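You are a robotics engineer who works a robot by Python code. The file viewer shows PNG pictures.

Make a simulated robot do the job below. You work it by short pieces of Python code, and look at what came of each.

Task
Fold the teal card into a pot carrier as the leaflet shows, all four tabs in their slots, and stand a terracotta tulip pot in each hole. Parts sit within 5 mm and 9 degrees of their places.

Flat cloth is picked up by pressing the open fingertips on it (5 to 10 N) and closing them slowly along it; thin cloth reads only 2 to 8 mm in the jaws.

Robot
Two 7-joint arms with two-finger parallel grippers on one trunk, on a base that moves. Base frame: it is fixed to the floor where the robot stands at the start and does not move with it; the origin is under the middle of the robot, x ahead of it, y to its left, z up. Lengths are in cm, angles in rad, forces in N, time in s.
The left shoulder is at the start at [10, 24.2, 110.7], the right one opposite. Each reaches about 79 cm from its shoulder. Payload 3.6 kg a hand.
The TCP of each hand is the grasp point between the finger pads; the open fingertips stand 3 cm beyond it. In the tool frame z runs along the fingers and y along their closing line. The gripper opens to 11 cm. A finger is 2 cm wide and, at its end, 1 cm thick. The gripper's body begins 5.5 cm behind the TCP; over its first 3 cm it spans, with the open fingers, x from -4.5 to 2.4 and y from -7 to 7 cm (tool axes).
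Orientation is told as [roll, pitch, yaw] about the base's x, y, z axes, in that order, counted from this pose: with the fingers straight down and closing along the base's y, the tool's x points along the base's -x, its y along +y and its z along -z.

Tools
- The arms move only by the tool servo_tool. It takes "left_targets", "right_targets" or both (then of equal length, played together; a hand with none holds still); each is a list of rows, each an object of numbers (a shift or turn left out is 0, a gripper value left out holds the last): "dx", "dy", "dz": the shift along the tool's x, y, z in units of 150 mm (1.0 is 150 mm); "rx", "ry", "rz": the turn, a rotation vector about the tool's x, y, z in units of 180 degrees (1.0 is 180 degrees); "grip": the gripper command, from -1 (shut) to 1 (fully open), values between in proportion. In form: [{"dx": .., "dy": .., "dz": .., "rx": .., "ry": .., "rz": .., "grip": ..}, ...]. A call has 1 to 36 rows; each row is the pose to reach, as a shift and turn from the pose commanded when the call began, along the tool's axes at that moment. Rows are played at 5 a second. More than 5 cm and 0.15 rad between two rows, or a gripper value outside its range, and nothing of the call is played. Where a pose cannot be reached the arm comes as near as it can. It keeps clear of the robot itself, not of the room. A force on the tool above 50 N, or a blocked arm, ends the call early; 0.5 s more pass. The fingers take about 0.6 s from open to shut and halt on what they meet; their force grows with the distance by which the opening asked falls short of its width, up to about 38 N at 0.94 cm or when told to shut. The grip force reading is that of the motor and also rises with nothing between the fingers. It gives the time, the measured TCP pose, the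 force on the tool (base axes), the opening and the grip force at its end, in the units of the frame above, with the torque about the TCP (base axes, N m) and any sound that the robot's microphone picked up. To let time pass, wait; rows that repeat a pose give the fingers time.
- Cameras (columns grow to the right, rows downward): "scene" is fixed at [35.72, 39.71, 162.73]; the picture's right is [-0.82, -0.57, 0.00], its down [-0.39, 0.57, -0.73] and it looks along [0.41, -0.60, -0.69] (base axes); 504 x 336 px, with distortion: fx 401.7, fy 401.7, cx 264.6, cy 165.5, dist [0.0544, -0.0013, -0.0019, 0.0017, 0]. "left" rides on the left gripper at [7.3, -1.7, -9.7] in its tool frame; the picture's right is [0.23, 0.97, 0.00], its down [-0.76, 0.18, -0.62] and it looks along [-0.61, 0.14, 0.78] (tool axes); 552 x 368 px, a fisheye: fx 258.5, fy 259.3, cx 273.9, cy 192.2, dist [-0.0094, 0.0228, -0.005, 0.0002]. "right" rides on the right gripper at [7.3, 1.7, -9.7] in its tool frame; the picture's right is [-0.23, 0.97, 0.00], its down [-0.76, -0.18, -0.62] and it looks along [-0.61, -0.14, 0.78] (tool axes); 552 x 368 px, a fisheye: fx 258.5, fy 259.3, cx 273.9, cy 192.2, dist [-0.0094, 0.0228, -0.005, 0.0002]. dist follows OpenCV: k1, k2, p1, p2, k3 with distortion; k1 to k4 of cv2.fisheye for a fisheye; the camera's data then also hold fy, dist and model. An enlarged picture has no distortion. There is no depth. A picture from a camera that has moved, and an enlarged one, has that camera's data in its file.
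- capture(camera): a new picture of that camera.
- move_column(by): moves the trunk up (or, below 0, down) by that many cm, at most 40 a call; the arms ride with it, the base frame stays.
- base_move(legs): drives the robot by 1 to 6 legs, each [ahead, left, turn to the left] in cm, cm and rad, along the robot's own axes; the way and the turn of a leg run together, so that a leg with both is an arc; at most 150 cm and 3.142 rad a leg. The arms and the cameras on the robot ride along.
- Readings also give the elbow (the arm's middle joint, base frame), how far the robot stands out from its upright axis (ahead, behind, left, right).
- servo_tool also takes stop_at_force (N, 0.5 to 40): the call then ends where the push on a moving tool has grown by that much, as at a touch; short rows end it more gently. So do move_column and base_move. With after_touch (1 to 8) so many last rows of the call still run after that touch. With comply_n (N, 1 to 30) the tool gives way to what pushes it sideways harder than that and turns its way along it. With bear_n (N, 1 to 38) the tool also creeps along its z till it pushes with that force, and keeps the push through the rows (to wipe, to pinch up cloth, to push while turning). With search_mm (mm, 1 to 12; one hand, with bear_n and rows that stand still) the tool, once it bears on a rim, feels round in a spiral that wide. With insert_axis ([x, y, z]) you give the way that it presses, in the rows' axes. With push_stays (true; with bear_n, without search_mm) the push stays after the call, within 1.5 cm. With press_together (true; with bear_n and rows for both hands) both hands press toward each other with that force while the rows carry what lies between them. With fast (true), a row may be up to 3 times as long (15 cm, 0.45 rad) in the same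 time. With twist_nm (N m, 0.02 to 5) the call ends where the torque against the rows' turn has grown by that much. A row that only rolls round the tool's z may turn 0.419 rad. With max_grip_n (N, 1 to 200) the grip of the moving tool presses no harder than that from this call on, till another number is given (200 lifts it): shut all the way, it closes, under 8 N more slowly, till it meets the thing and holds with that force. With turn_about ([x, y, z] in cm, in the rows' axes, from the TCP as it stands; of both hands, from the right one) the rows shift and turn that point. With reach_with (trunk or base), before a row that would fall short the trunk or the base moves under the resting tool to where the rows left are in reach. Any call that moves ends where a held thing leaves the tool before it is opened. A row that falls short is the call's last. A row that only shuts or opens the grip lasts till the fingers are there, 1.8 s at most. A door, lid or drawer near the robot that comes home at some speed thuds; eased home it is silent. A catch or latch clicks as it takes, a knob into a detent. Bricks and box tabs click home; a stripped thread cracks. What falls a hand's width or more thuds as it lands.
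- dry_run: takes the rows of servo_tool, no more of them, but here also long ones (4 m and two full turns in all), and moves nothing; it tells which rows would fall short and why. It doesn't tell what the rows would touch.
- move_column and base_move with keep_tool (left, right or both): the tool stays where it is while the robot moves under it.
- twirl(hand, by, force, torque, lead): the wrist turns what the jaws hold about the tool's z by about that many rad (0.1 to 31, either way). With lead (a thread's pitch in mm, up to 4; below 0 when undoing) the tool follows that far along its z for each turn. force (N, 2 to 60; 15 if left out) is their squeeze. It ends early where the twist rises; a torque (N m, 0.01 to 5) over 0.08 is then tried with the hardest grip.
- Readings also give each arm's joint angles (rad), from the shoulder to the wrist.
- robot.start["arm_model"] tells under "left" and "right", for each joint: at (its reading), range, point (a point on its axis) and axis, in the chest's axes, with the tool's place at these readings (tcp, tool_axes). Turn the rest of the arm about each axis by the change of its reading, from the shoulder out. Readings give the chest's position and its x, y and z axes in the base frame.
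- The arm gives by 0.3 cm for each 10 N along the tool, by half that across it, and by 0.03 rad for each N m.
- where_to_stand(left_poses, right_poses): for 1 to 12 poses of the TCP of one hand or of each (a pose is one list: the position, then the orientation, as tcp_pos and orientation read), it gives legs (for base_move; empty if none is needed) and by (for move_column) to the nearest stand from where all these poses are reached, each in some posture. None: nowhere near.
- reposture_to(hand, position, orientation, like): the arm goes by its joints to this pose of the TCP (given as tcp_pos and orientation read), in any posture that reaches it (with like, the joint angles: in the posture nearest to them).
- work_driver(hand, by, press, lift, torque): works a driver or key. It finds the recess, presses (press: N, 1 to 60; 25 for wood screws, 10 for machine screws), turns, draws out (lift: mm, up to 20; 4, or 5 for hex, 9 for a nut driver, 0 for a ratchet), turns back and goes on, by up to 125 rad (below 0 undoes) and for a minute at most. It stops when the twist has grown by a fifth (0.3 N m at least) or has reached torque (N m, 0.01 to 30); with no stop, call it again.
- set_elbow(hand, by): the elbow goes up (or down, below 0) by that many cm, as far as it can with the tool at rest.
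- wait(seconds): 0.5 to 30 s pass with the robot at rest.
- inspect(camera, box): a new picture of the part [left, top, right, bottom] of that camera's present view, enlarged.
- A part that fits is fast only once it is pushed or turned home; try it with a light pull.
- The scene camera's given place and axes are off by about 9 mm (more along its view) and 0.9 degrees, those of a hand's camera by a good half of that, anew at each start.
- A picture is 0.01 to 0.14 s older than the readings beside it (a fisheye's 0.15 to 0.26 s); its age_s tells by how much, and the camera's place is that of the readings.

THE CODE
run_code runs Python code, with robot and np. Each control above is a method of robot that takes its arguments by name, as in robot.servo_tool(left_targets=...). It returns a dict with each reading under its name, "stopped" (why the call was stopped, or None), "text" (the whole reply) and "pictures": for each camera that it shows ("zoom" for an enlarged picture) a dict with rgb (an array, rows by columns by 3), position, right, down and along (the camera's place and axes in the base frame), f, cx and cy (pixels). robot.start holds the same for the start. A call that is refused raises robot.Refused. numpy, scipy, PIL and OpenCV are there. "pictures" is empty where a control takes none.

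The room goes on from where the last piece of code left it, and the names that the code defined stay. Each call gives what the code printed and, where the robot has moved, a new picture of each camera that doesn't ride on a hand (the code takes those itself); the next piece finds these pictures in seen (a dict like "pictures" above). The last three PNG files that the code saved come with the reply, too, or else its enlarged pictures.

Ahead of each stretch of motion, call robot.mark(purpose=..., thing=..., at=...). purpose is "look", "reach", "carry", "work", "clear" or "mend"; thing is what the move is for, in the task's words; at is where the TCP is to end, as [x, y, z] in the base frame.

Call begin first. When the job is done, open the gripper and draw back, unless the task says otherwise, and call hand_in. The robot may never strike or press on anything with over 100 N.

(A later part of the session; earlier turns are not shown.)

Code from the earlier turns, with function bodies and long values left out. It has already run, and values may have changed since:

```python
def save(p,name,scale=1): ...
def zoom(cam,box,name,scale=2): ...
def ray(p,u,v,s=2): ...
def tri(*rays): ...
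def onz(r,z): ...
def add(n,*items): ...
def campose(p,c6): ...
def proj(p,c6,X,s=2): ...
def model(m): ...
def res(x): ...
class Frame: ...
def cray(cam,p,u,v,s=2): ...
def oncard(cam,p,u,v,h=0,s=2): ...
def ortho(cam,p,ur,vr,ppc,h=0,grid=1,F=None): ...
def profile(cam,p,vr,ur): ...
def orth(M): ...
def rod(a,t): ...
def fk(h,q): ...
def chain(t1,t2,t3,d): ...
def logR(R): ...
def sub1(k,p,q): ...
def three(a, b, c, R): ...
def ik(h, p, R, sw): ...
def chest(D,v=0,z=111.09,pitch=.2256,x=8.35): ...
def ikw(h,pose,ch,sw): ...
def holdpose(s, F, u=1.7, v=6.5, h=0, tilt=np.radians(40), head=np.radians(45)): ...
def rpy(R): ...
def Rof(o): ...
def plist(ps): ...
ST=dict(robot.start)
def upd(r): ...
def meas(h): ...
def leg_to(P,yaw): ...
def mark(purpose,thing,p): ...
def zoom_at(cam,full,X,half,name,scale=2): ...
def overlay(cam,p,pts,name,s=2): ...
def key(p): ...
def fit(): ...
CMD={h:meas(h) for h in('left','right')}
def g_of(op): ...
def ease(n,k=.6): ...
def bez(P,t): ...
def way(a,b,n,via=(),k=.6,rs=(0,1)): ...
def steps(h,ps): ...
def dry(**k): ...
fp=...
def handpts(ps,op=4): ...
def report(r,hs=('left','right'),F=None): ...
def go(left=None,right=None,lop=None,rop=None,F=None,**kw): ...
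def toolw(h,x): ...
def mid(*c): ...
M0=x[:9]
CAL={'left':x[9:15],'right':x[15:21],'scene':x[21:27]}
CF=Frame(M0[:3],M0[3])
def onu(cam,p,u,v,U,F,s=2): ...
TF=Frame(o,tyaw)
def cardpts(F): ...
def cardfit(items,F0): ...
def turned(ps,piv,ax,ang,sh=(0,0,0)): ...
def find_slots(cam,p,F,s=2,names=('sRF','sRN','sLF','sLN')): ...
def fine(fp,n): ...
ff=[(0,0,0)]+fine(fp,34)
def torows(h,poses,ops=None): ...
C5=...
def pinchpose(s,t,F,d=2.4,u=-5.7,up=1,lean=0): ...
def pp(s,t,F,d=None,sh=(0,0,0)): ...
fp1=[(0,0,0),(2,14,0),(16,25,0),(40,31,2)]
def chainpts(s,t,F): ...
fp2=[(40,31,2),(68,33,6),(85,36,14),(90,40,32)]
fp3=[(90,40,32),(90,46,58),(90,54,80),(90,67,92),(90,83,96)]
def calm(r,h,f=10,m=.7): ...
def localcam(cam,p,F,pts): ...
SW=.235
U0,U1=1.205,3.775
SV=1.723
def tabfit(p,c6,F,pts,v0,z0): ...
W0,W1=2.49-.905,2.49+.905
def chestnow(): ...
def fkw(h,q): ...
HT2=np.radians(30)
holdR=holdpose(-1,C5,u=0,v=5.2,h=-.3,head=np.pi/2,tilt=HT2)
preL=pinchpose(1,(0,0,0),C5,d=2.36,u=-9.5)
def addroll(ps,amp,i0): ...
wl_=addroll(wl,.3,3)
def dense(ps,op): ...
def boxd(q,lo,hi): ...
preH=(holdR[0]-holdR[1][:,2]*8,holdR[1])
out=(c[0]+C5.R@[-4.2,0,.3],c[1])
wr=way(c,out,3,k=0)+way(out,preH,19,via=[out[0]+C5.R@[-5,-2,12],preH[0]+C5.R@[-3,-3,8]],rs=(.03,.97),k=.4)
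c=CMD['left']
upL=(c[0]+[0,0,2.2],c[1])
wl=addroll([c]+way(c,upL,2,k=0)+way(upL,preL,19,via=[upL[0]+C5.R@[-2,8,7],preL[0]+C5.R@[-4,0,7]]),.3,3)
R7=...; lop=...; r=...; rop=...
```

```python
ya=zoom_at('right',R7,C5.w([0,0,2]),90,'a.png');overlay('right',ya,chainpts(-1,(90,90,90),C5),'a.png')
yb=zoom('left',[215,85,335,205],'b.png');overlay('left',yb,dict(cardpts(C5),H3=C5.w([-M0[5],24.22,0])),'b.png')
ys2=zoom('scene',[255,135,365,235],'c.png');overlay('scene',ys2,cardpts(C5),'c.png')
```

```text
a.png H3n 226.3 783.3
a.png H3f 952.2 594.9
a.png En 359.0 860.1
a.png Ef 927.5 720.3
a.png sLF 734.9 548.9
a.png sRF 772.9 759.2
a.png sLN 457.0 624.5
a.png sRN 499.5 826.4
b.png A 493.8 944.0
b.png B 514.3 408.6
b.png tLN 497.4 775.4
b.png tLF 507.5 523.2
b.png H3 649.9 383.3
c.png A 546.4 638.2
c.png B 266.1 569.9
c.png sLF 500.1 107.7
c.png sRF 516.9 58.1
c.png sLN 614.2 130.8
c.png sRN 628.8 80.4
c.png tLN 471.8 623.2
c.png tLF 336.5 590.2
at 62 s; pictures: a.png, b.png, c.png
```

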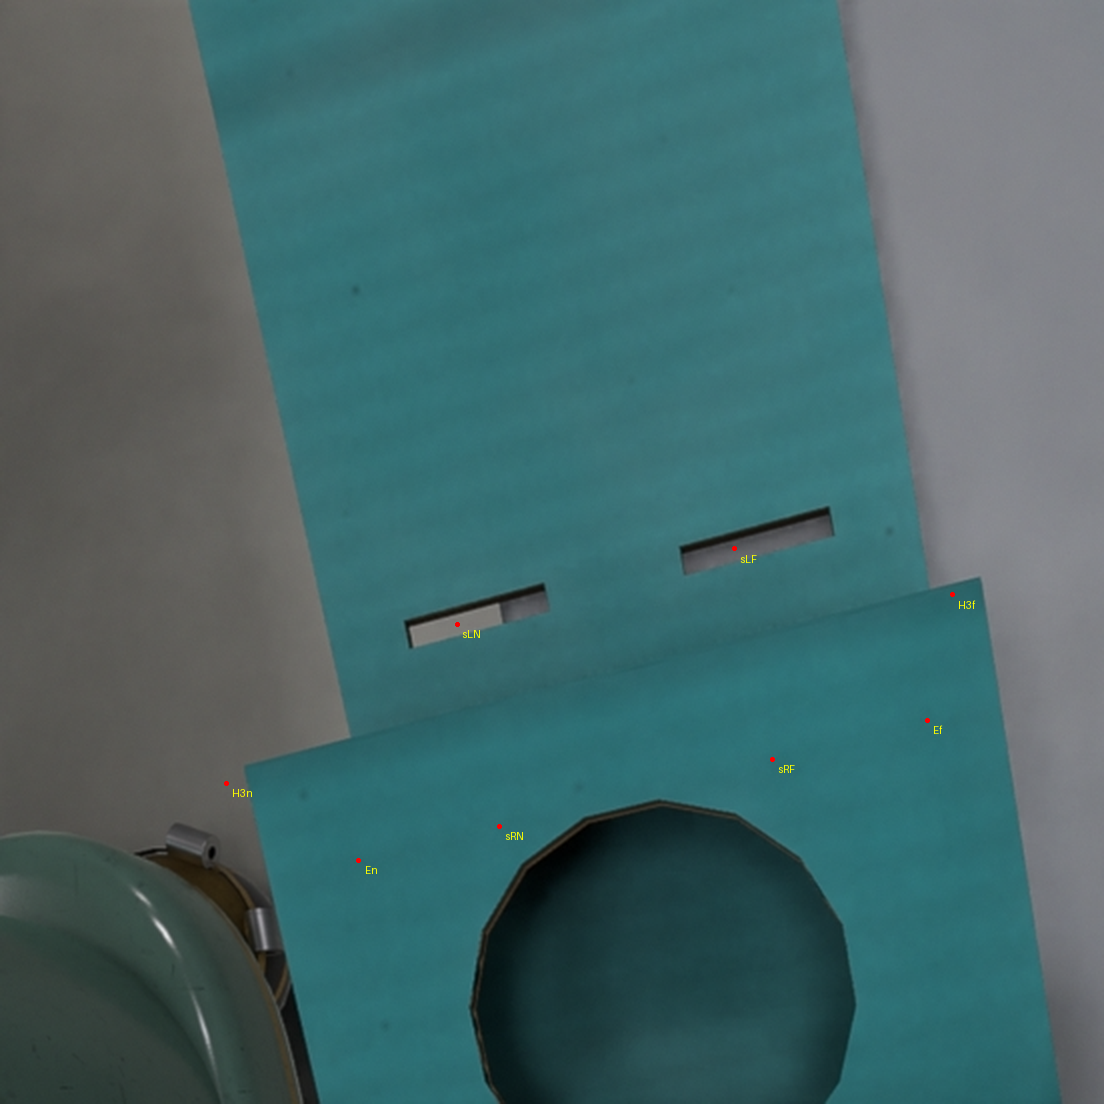

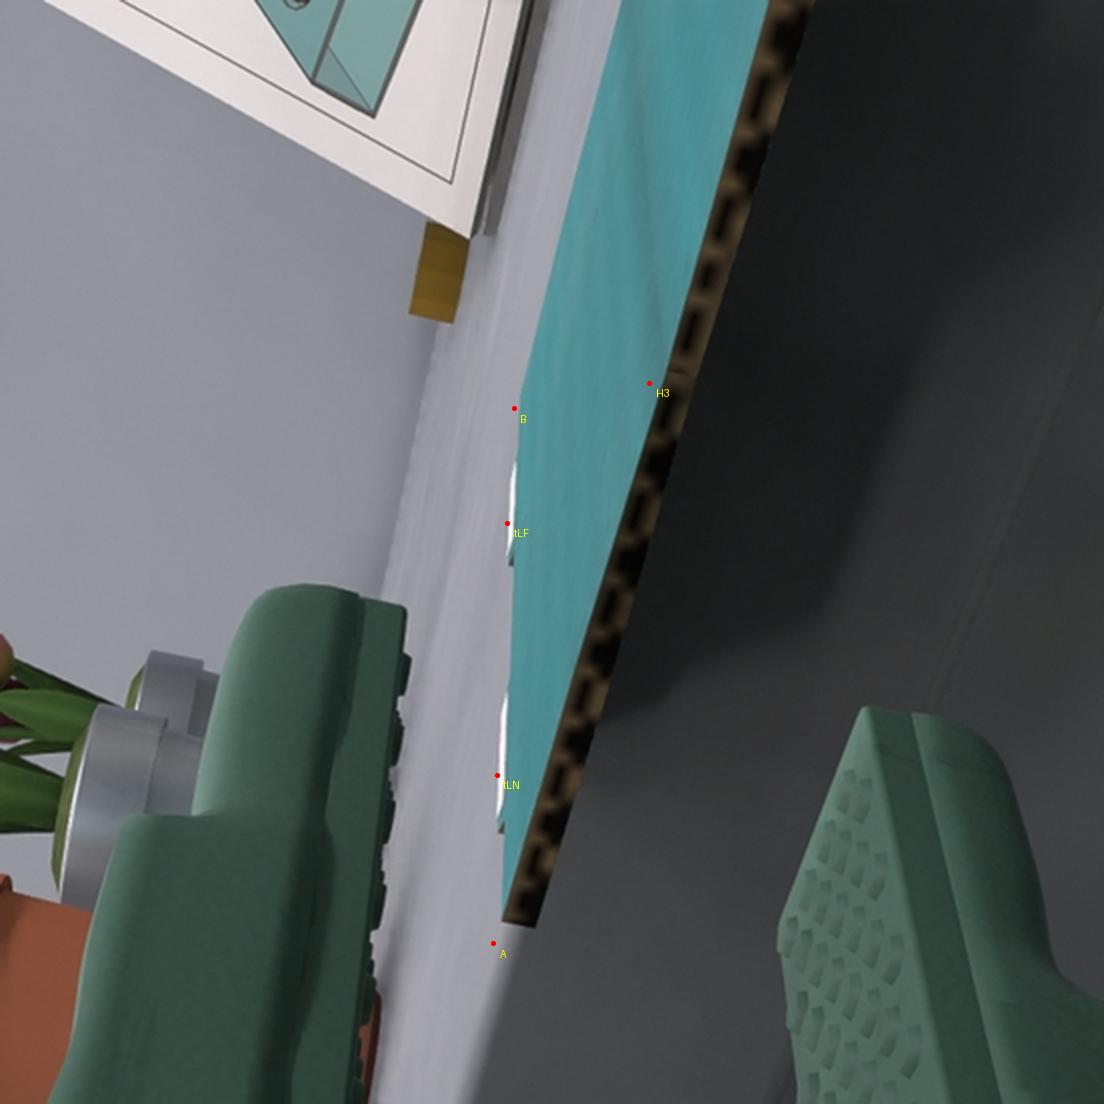

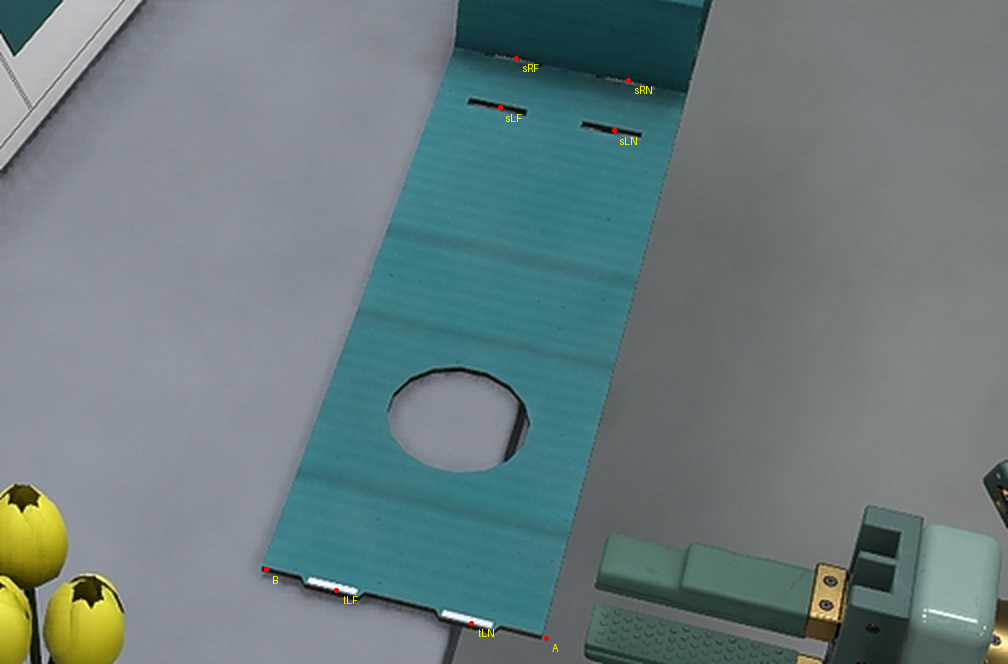

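```python
for xx,yy in((1,-1.45),(1,1.45),(-1,1.45)): print(xx,yy,proj(yb,CAL['left'],toolw('left',[xx,yy,3])))
for xx,yy in((1,-5.6),(-1,-5.6),(1,5.6),(-1,5.6)): print(xx,yy,proj(R7,CAL['right'],toolw('right',[xx,yy,3])))
CAL['right'][0]-=.09
for xx,yy in((1,-5.6),(-1,-5.6),(1,5.6),(-1,5.6)): print(xx,yy,proj(R7,CAL['right'],toolw('right',[xx,yy,3])))
sr=[('sLF','right',ya,*mid((680,547),(829,507),(834,536),(685,575))),('sLN','right',ya,*mid((404,620),(544,583),(550,611),(410,649)))]
CR=cardfit(sr,C5)
print([CR.l(onz(cray('right',ya,*q),CF.o[2])) for q in((188,0),(351,737),(836,0),(928,588))])
print([CR.l(onz(cray('right',ya,*q),CF.o[2]+4.9)) for q in((244,766),(981,577),(319,1103),(1062,1103))])
CS=cardfit([('sLF','scene',ys2,497,106.5),('sLN','scene',ys2,611,129.5),('A','scene',ys2,543.5,636),('B','scene',ys2,263,567),('tLF','scene',ys2,332,586.5),('tLN','scene',ys2,467,619.5)],C5)
print(onu('left',yb,502,920,-M0[5],CS),onu('left',yb,536,928,-M0[5],CS),onu('left',yb,667,368,-M0[5],CS))
print('hand in CR',CR.l(toolw('right',[0,0,3])),'in CS',CS.l(toolw('right',[0,0,3])))
CMD['right']=(meas('right')[0],CMD['right'][1])
holdR=holdpose(-1,CR,u=0,v=5.2,h=-.3,head=np.pi/2,tilt=HT2)
r=dry(right=way(CMD['right'],holdR,6))
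r=dry(right=way(CMD['right'],holdR,6)+[(holdR[0]+CR.R@[k,0,0],holdR[1]) for k in(3,6,9)])
r=dry(left=[pinchpose(1,t,CS) for t in ff])
```

```text
1 -1.45 [412.498 596.257]
1 1.45 [839.205 688.062]
-1 1.45 [752.112 921.535]
1 -5.6 [355.565 332.044]
-1 -5.6 [380.1   380.654]
1 5.6 [717.236 257.785]
-1 5.6 [720.338 316.093]
1 -5.6 [358.166 331.982]
-1 -5.6 [382.604 380.656]
1 5.6 [720.154 257.961]
-1 5.6 [723.048 316.188]
card in T [2.326 0.069 0.29 ] yaw 0.0021 res [ 1.  -0.2 -1.   0.2]
[array([-5.225, 12.138,  0.   ]), array([-5.194,  0.299,  0.   ]), array([5.149, 9.145, 0.   ]), array([5.155, 0.331, 0.   ])]
[array([-5.183, -1.653,  4.9  ]), array([ 5.187, -1.636,  4.9  ]), array([-5.223, -6.429,  4.9  ]), array([ 5.214, -8.48 ,  4.9  ])]
card in T [ 2.189 -0.077  0.29 ] yaw 0.0071 res [ 0.2 -0.7  0.2 -0.6 -1.2 -0.7 -0.6  0.   0.7  0.8  0.8  0.8]
[-5.166 28.967 -0.035] [-5.166 28.981 -0.317] [-5.166 24.236 -0.106]
hand in CR [ 0.114 -8.544  6.857] in CS [ 0.209 -8.399  6.857]
every row is in reach
right hand would fall short: row 7, 8, 9 (row 7: joint 6, 7 at its end (1 is at the shoulder); short by 2.4 cm and 0.0 rad; another posture of the arm reaches the last pose; with reach_with the robot looks for a place from which the rows are in reach)
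every row is in reach
at 62 s; pictures: scene
```

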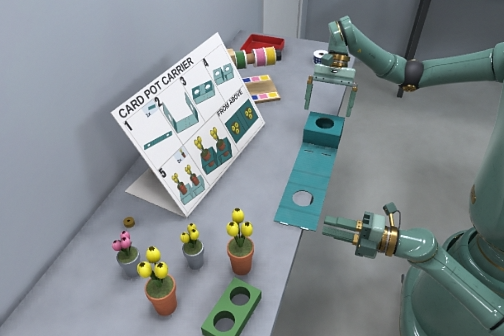

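```python
CAL['right'][0]+=.06
CR=cardfit(sr,C5);CR=Frame(CR.o,CS.yaw)
for tl,v in((22,5.5),(26,5.2),(30,5.2),(38,4.5)):
    hp=holdpose(-1,CR,u=0,v=v,h=-.3,head=np.pi/2,tilt=np.radians(tl))
    print(tl,[ (sw,ikw('right',hp,chestnow(),sw)[1][[1,4,5,6]].round(2).tolist()) for sw in(0,.3,.6,.9,1.2) if ikw('right',hp,chestnow(),sw)])
```

```text
card in T [2.385 0.054 0.29 ] yaw 0.0021 res [ 1.  -0.2 -1.1  0.2]
22 [(0.3, [-0.06, 1.78, -2.72, -2.98]), (0.6, [0.11, 1.82, -2.41, -3.08]), (0.9, [0.25, 1.89, -2.12, 3.12]), (1.2, [0.36, 1.97, -1.85, 3.03])]
26 [(0, [-0.21, 1.79, -2.96, -2.93]), (0.3, [-0.03, 1.77, -2.61, -3.06]), (0.6, [0.14, 1.82, -2.31, 3.14]), (0.9, [0.28, 1.9, -2.03, 3.06]), (1.2, [0.39, 1.99, -1.76, 2.97])]
30 [(0, [-0.18, 1.76, -2.84, -3.03]), (0.3, [0.0, 1.78, -2.52, -3.13]), (0.6, [0.17, 1.84, -2.23, 3.07]), (0.9, [0.32, 1.91, -1.95, 3.0]), (1.2, [0.43, 2.01, -1.68, 2.91])]
38 [(0, [-0.14, 1.74, -2.63, 3.09]), (0.3, [0.05, 1.79, -2.34, 3.02]), (0.6, [0.22, 1.86, -2.06, 2.95]), (0.9, [0.36, 1.95, -1.78, 2.87]), (1.2, [0.47, 2.06, -1.52, 2.77])]
at 62 s; pictures: none, as the robot has not moved
```

```python
holdR=holdpose(-1,CR,u=-.02,v=6.8,h=-.22,head=np.pi/2,tilt=np.radians(25))
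CMD['left']=(meas('left')[0],CMD['left'][1])
OFF=np.array([.15,0,-.05])
gL=pp(1,(0,0,0),CS);print(TF.l(gL[0]+3*gL[1][:,2]))
wr=way(CMD['right'],holdR,10,k=.3);wl=way(CMD['left'],gL,10)
r=dry(left=wl,right=wr)
mark('reach','teal card, right box and left end panel',holdR[0])
r=go(wl,wr,np.linspace(2.6,1.5,10),11,F=CS,stop_at_force=4)
R8=robot.capture(camera='right')['pictures']['right'];overlay('right',R8,chainpts(-1,(90,90,90),CS),'a.png')
yb=zoom('left',[215,70,335,190],'b.png');overlay('left',yb,dict(cardpts(CS),H3=CS.w([-M0[5],24.22,0])),'b.png')
ys=zoom('scene',[280,95,370,160],'c.png')
print(CS.l(toolw('right',[-1,5.5,3])),CS.l(toolw('right',[-1,-5.5,3])))
```

```text
[-0.601 26.473  0.095]
every row is in reach
stopped: None t 65.3 {"left joints allow a turn about the tool's z of": [6.283, -1.571], "right joints allow a turn about the tool's z of": [6.283, 0.0]}
left pos [-5.512 26.698 -0.176] err [0.088 0.128 0.019] rot [ 2.  6. -1.] F [ 0.381 -0.121 -0.6  ] M [ 0.009  0.029 -0.02 ] op 1.67 gf 0.1 q [0.017, 0.391, -0.192, 2.138, -0.511, -0.529, 2.642]
right pos [-0.076 -6.899  2.924] err [-0.253  0.133  0.003] rot [ 4.  5. -0.] F [ 0.1   -0.346 -0.8  ] M [-0.026  0.019  0.   ] op 11.02 gf 0.1 q [1.068, 0.024, -0.318, 1.408, 1.861, -2.641, -3.004]
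a.png H1n 423.4 485.5
a.png H1f 724.7 437.4
a.png H2n 366.4 561.6
a.png H2f 769.2 508.2
a.png H3n 270.2 231.7
a.png H3f 714.5 117.8
a.png En 356.6 235.0
a.png Ef 680.4 159.2
a.png sLF 567.7 69.6
a.png sRF 592.1 174.8
a.png sLN 412.3 110.8
a.png sRN 432.5 212.5
b.png B 507.6 676.6
b.png tLF 499.9 816.6
b.png H3 667.1 764.5
[ 5.407 -6.528 -0.246] [-5.592 -6.523 -0.186]
at 65 s; pictures: scene, a.png, b.png, c.png
```

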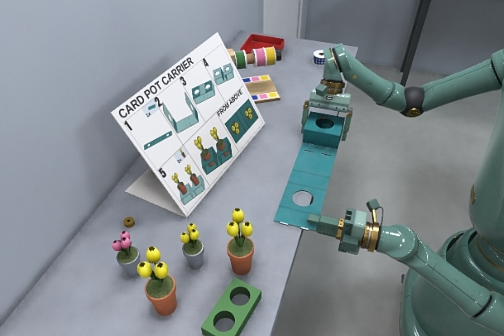

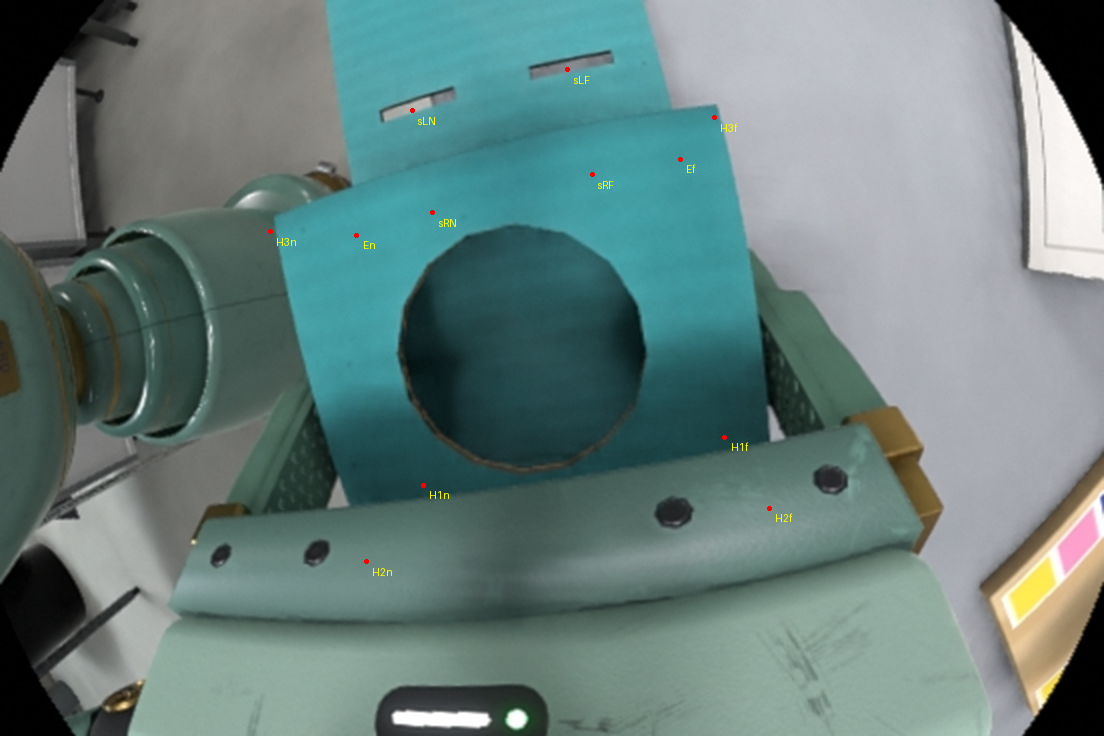

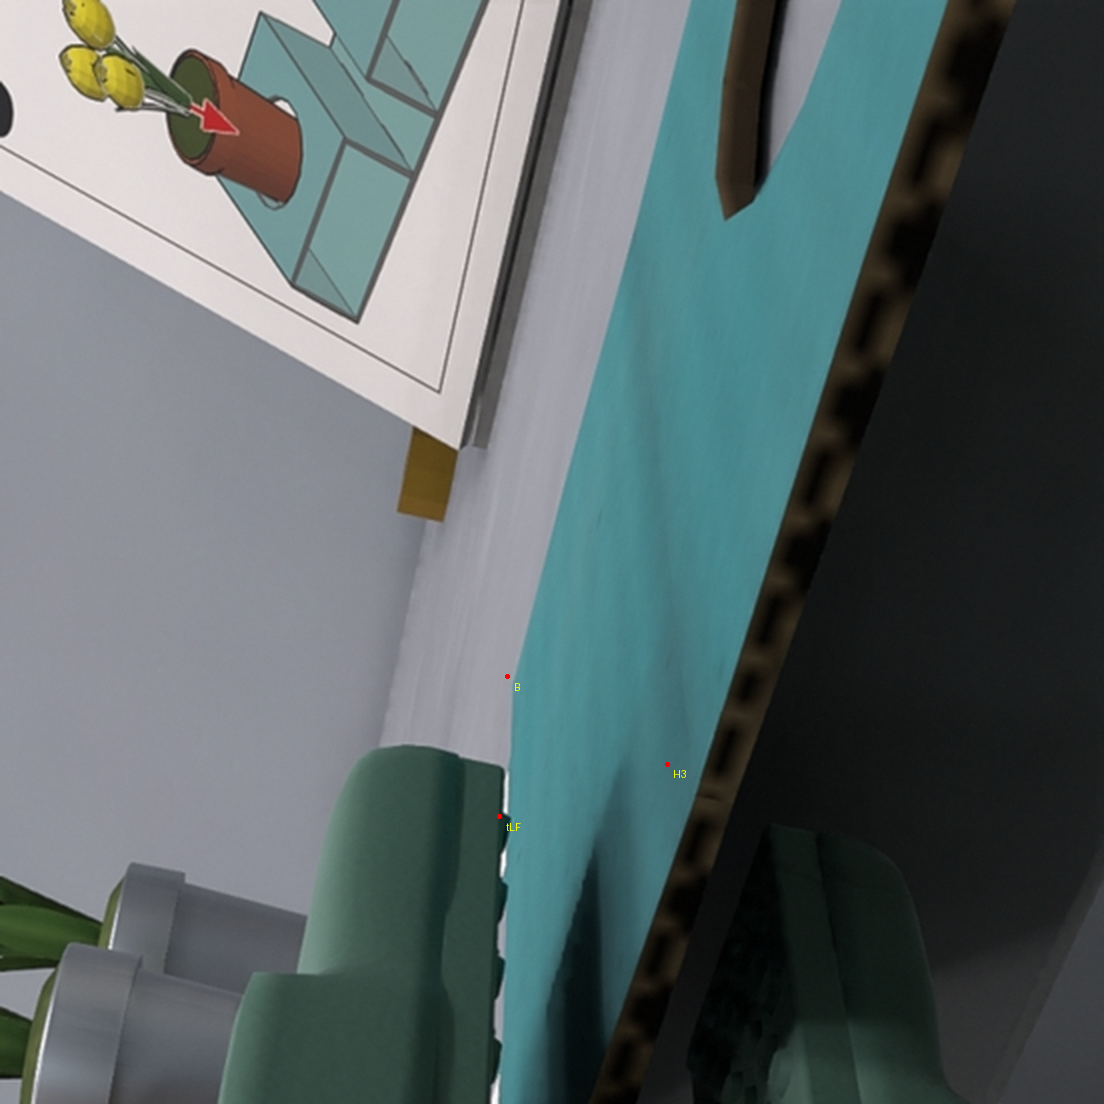

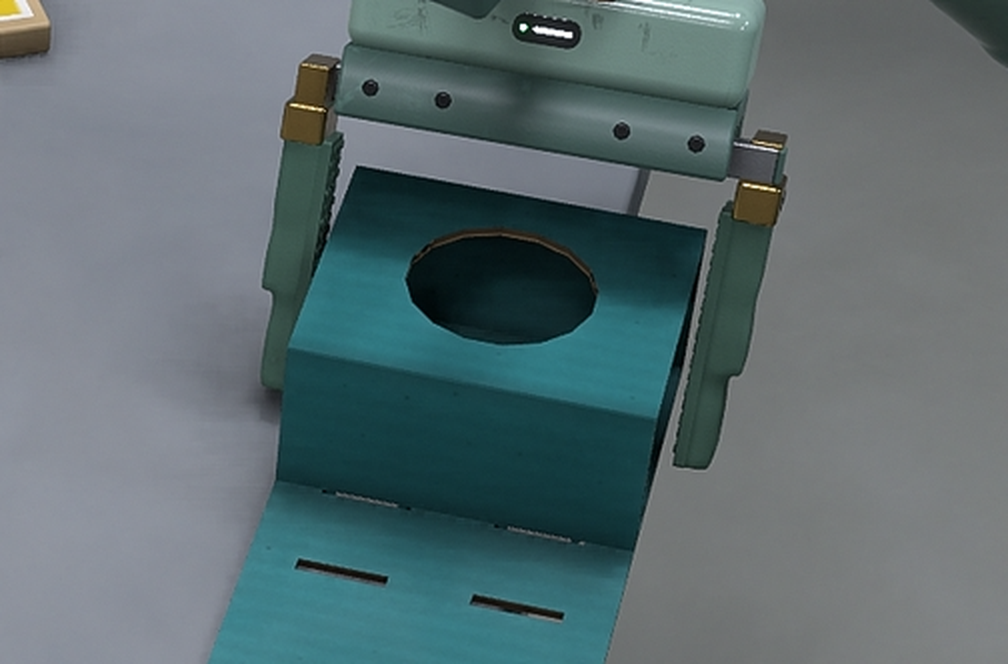

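```python
c=(CMD['right'][0]+CS.R@[.15,0,-.1],CMD['right'][1])
mark('reach','teal card, right box',c[0])
r=go(right=[c,c],rop=[11,0],F=CS,max_grip_n=15)
c=(CMD['left'][0]+[0,0,-.1],CMD['left'][1])
mark('reach','teal card, left end panel',c[0])
r=go(left=[c,c],lop=[1.5,0],F=CS,max_grip_n=32)
ya=zoom_at('right',R8,CS.w([0,1.72,.5]),75,'a.png');overlay('right',ya,cardpts(CS),'a.png')
ys2=zoom('scene',[255,135,365,235],'c.png');overlay('scene',ys2,cardpts(CS),'c.png')
yb=zoom('left',[215,70,335,190],'b.png');overlay('left',yb,dict(cardpts(CS),H3=CS.w([-M0[5],24.22,0])),'b.png')
```

```text
stopped: None t 66.1 {"right joints allow a turn about the tool's z of": [6.283, 0.0]}
left pos [-5.544 26.697 -0.186] err [0.056 0.127 0.009] rot [ 2.  6. -1.] F [ 0.502  0.26  -0.2  ] M [-0.013 -0.007  0.01 ] op 1.67 gf 0.0 q [0.017, 0.391, -0.192, 2.138, -0.511, -0.529, 2.644]
right pos [ 0.068 -6.777  2.954] err [-0.259  0.255  0.133] rot [ 5.  2. -1.] F [-0.312 -0.321  1.2  ] M [-0.022 -0.035 -0.01 ] op 10.32 gf 14.4 q [1.061, 0.0, -0.284, 1.401, 1.845, -2.672, -3.007]
stopped: None t 66.9 {"left joints allow a turn about the tool's z of": [6.283, -1.745]}
left pos [-5.584 26.605 -0.246] err [0.016 0.035 0.049] rot [ 1.  6. -3.] F [-1.356 -0.304  0.4  ] M [-0.004 -0.146 -0.01 ] op 0.16 gf 38.3 q [0.01, 0.361, -0.173, 2.133, -0.49, -0.503, 2.588]
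right pos [ 0.078 -6.78   2.954] err [-0.249  0.252  0.133] rot [ 5.  2. -3.] F [-1.681  0.324  0.6  ] M [ 0.105 -0.033 -0.06 ] op 10.32 gf 14.6 q [1.059, -0.002, -0.283, 1.4, 1.841, -2.67, -3.009]
a.png sLF 848.8 573.3
a.png sRF 917.7 957.7
a.png sLN 355.0 711.2
a.png sRN 444.8 1070.8
c.png A 542.3 635.3
c.png B 262.4 567.0
c.png sLF 497.2 105.8
c.png sRF 514.1 56.3
c.png sLN 611.2 128.9
c.png sRN 625.9 78.5
c.png tLN 467.8 620.3
c.png tLF 332.7 587.3
b.png B 500.9 686.3
b.png tLF 492.4 826.6
b.png H3 654.6 780.1
at 67 s; pictures: scene, a.png, c.png, b.png
```

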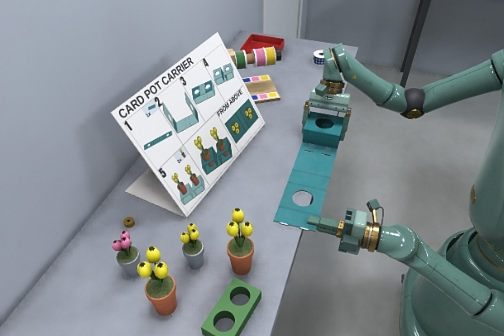

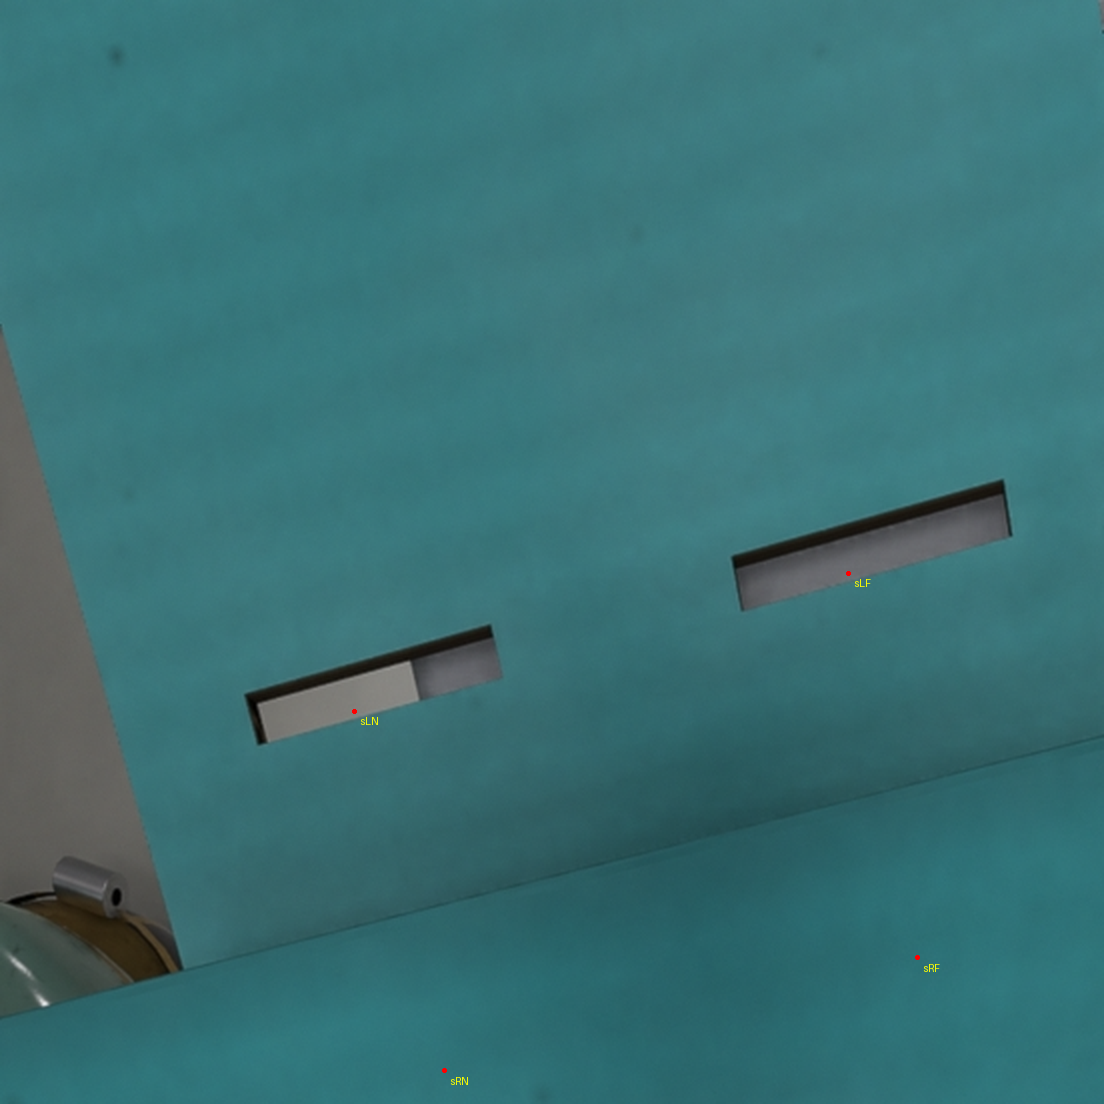

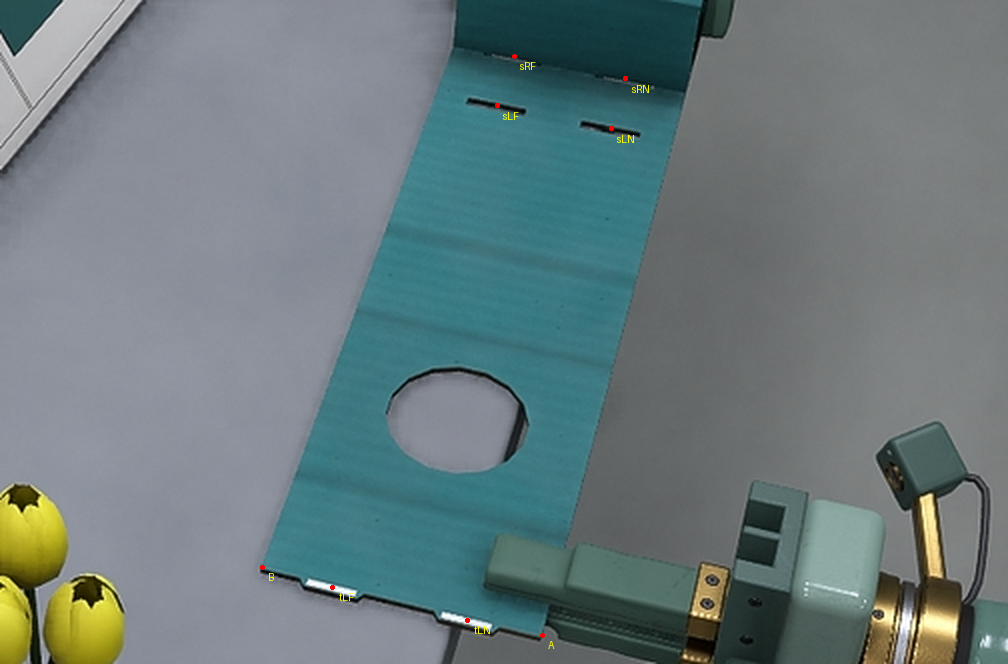

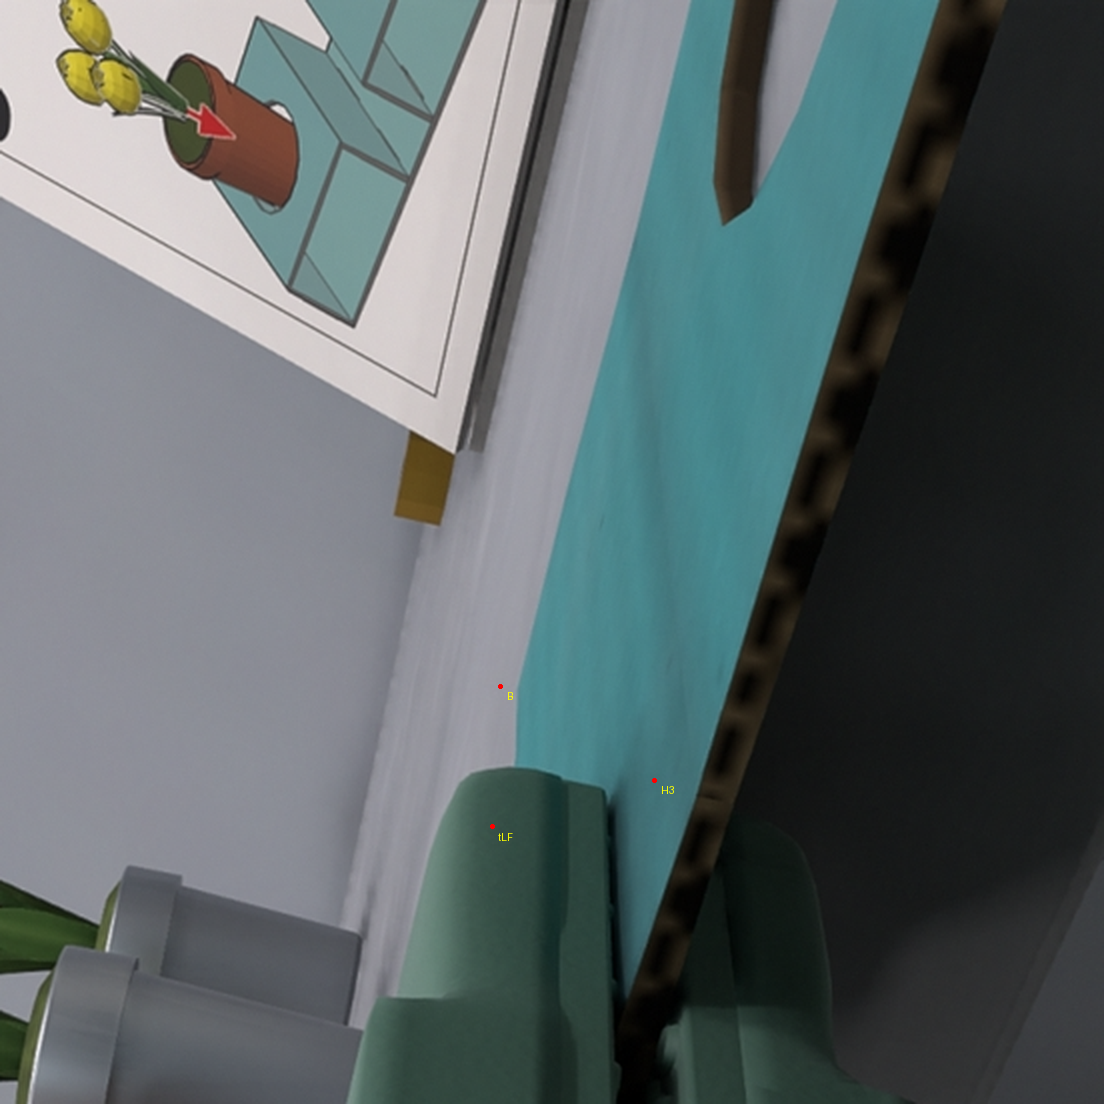

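```python
OFF=np.array([.15,0,-.15])
print(np.linalg.norm(pp(1,(0,0,0),CS)[0]-CMD['left'][0]))
psA=[pp(1,t,CS) for t in [(0.3,2.5,0)]+fine([(0.3,2.5,0)]+fp1[1:]+fp2[1:],26)]
tB=fine(fp3,17);psB=[pp(1,t,CS,sh=np.array([0,.12,.05])*(i+1)/17) for i,t in enumerate(tB)]
print(steps('left',psA+psB))
r=dry(left=(psA+psB)[1::2])
if 'every row is in reach' in r['text']:
    mark('work','teal card, left wall, top and inner wall',psB[-1][0])
    r=go(left=psA,F=CS);tt=fp2[-1]
    if calm(r,'left'):
        r=go(left=psB,F=CS);tt=fp3[-1]
    L8=robot.capture(camera='left')['pictures']['left'];R8=robot.capture(camera='right')['pictures']['right']
    overlay('left',L8,chainpts(1,tt,CS),'a.png');overlay('right',R8,chainpts(1,tt,CS),'b.png')
    ya=zoom_at('right',R8,CS.w([0,1.72,.5]),75,'c.png')
```

```text
1.4210854715202004e-14
(np.float64(1.4962255219989096), np.float64(0.10985307644905623))
every row is in reach
stopped: None t 73.4 {"left joints allow a turn about the tool's z of": [5.236, -2.967]}
left pos [-5.605  2.708 12.074] err [-0.005  0.103 -0.041] rot [ 0.  2. -1.] F [ 1.438  1.222 -1.4  ] M [-0.102  0.074  0.31 ] op 0.15 gf 37.7 q [1.035, 0.264, -1.307, 2.108, -0.012, -1.988, 0.607]
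right pos [ 0.113 -6.833  3.034] err [-0.214  0.198  0.213] rot [14. -4. -6.] F [-0.775 -1.118  4.   ] M [ 0.232 -0.095 -0.07 ] op 10.32 gf 14.3 q [1.056, -0.002, -0.278, 1.408, 1.841, -2.667, -3.011]
stopped: None t 77.2 {"left joints allow a turn about the tool's z of": [3.491, -4.887]}
left pos [-5.627  2.012  3.584] err [-0.027  0.148  0.151] rot [ 6. -2. -0.] F [2.365 0.507 0.   ] M [-0.052 -0.099  0.28 ] op 0.15 gf 38.3 q [1.379, 0.241, -1.878, 1.929, 0.34, -2.276, -0.52]
right pos [ 0.094 -6.827  3.004] err [-0.233  0.204  0.183] rot [ 6. -0. -1.] F [-1.537 -0.875  3.2  ] M [-0.037 -0.051  0.01 ] op 10.32 gf 14.0 q [1.061, 0.0, -0.283, 1.403, 1.845, -2.672, -3.009]
a.png H1n 258.9 419.5
a.png H1f 356.6 268.0
a.png H2n 240.5 276.1
a.png H2f 365.2 164.6
a.png H3n 591.9 304.9
a.png H3f 574.9 180.9
a.png En 545.7 448.8
a.png Ef 548.3 281.4
a.png sLF 540.9 333.8
a.png sRF 619.7 351.0
a.png sLN 538.1 414.2
a.png sRN 633.8 432.2
b.png H3n 222.1 92.6
b.png En 319.6 132.5
b.png Ef 651.9 44.0
b.png sLF 562.6 72.2
b.png sRF 586.2 176.4
b.png sLN 408.7 112.7
b.png sRN 428.2 213.6
at 77 s; pictures: scene, a.png, b.png, c.png
```

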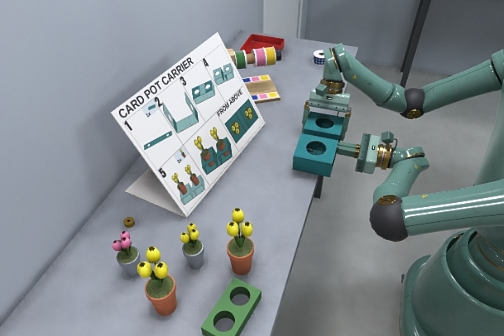

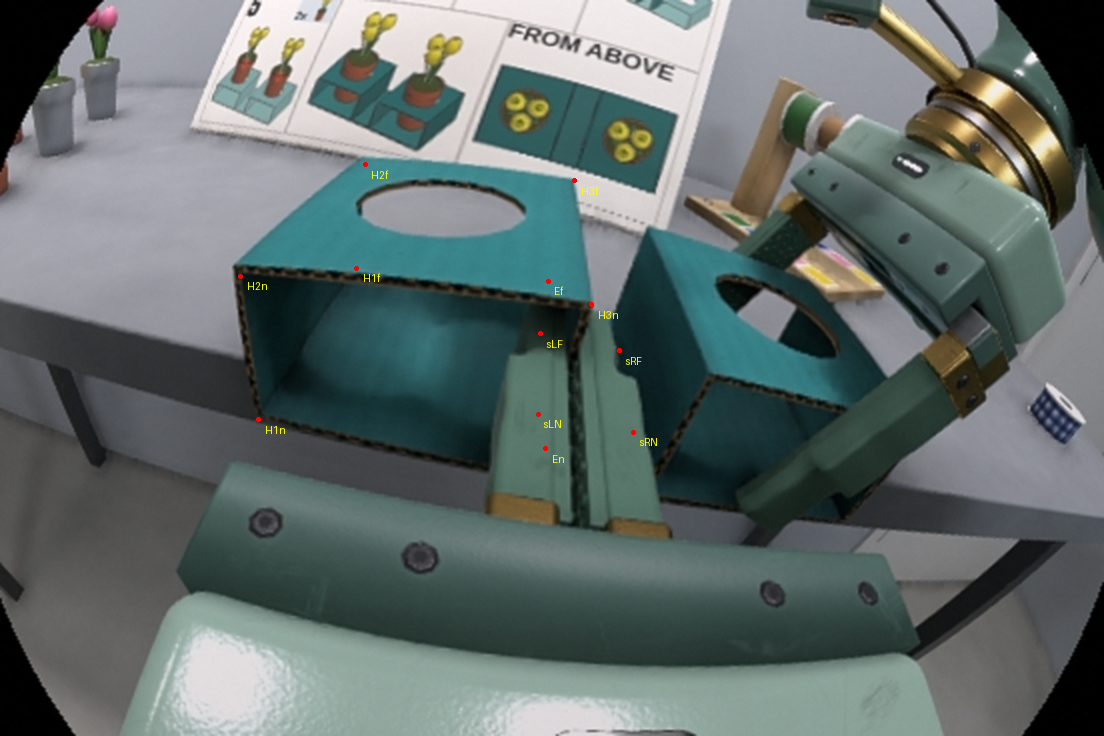

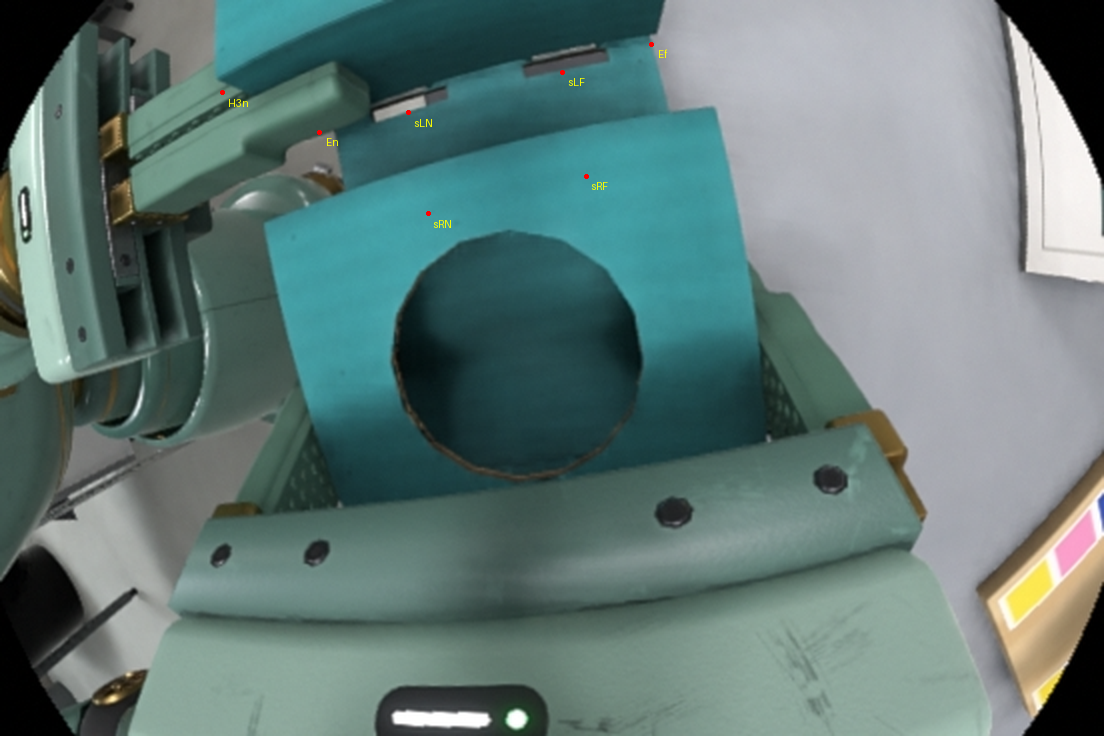

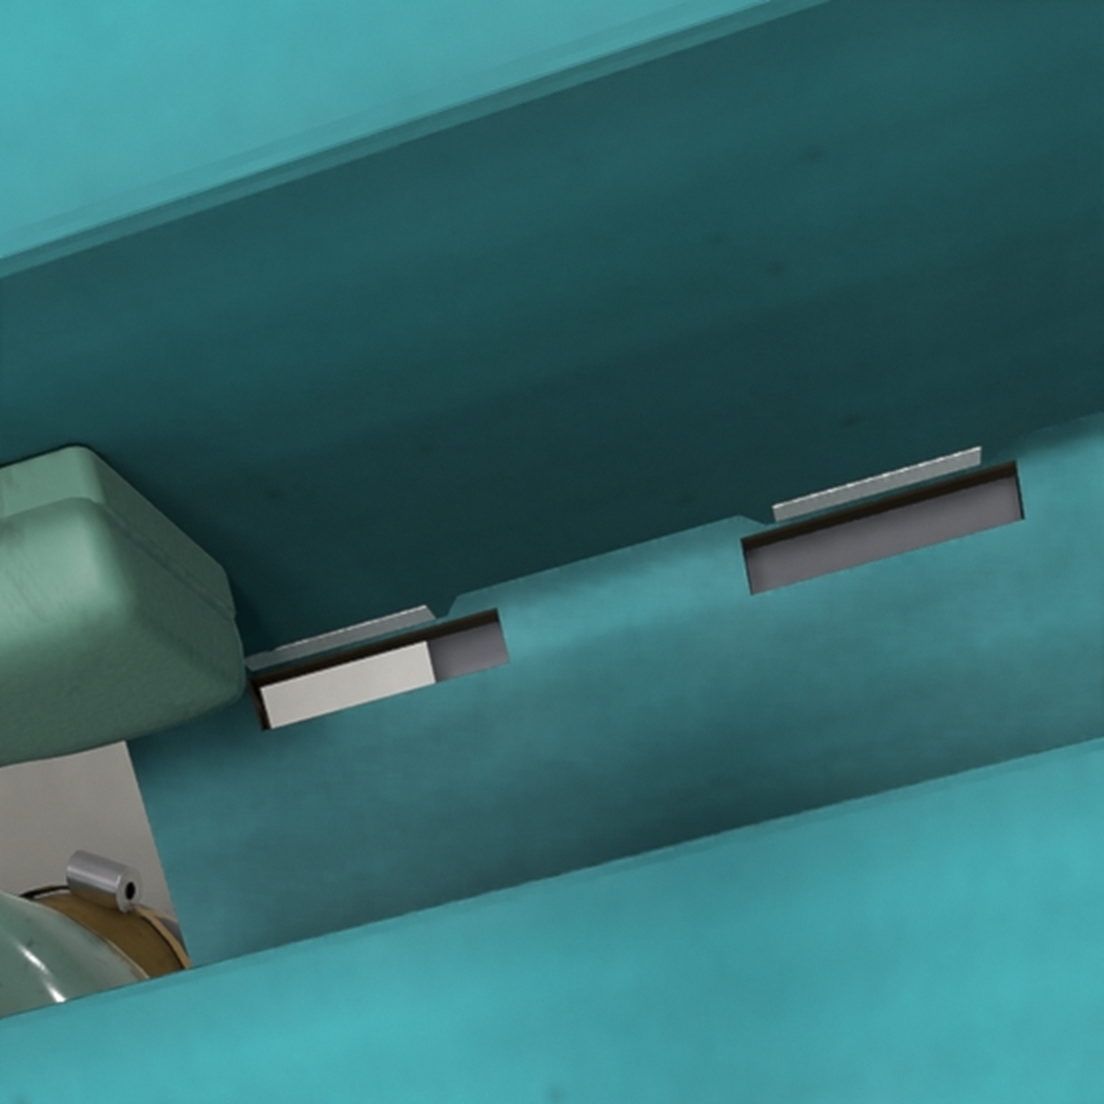

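```python
SP=[([U0,SV+SW,0],(741,538)),([U1,SV+SW,0],(1016,461)),([U1,SV-SW,0],(1025,519)),([U0,SV-SW,0],(751,595)),([-U0,SV+SW,0],(498,608)),([-U0,SV-SW,0],(510,662)),([-U1,SV-SW,0],(263,731)),([-U1,SV+SW,0],(249,678))]
c6=localcam('right',ya,CS,SP)
tabfit(ya,c6,CS,[(W1,(981,446)),(W0,(773,505)),(-W0,(425,605)),(-W1,(244,657))],1.6,1)
tabfit(ya,c6,CS,[(W1,(980,464)),(W0,(775,522)),(-W0,(435,618)),(-W1,(252,670))],1.6,1)
print(CS.l(campose(ya,c6)[0]))
```

```text
cam [-0.086  0.063  0.323 -0.004 -0.001  0.001] res [ 0.3  0.9 -0.4  0.2 -0.4 -0.1  1.1 -0.5 -0.9  0.1 -0.6 -0.1  0.3 -0.8  0.5  0.3 -0.9  0.6  3.2 -1.2 -0.4  0.3]
v,z,du [1.705 1.04  0.006] res [-0.4  0.1 -0.4  0.5  3.  -0.9 -2.3  0.3]
v,z [1.711 1.026] res [-1.2  0.3 -1.   0.7  2.8 -0.9 -2.3  0.3]
v,z,du [ 1.661  0.848 -0.008] res [-0.3 -0.4 -0.  -0.2  0.5  0.2 -0.2  0.5]
v,z [1.652 0.869] res [ 0.9 -0.7  0.8 -0.4  0.8  0.2 -0.2  0.5]
[ 2.185 -4.404 15.265]
at 77 s; pictures: none, as the robot has not moved
```

```python
fin=pp(1,(90,90,90),CS)
t1=(CMD['left'][0]+CS.R@[.03,-.16,-.62],fin[1])
mark('work','left tabs into their slots',fin[0])
r=go(left=way(CMD['left'],t1,3,k=0),F=CS)
ya=zoom_at('right',R8,CS.w([0,1.72,.5]),75,'c.png')
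```

```text
stopped: None t 78.2 {"left joints allow a turn about the tool's z of": [3.316, -4.887]}
left pos [-5.556  1.706  2.864] err [0.014 0.002 0.051] rot [-3. -3. -6.] F [1.161 0.68  0.2  ] M [-0.065 -0.074  0.23 ] op 0.15 gf 37.8 q [1.374, 0.232, -1.892, 1.909, 0.33, -2.265, -0.52]
right pos [ 0.104 -6.83   3.004] err [-0.223  0.201  0.183] rot [ 3. -0. -1.] F [-0.61 -1.59  3.3 ] M [-0.044 -0.007 -0.07 ] op 10.32 gf 15.0 q [1.061, 0.0, -0.284, 1.405, 1.843, -2.672, -3.005]
at 78 s; pictures: scene, c.png
```

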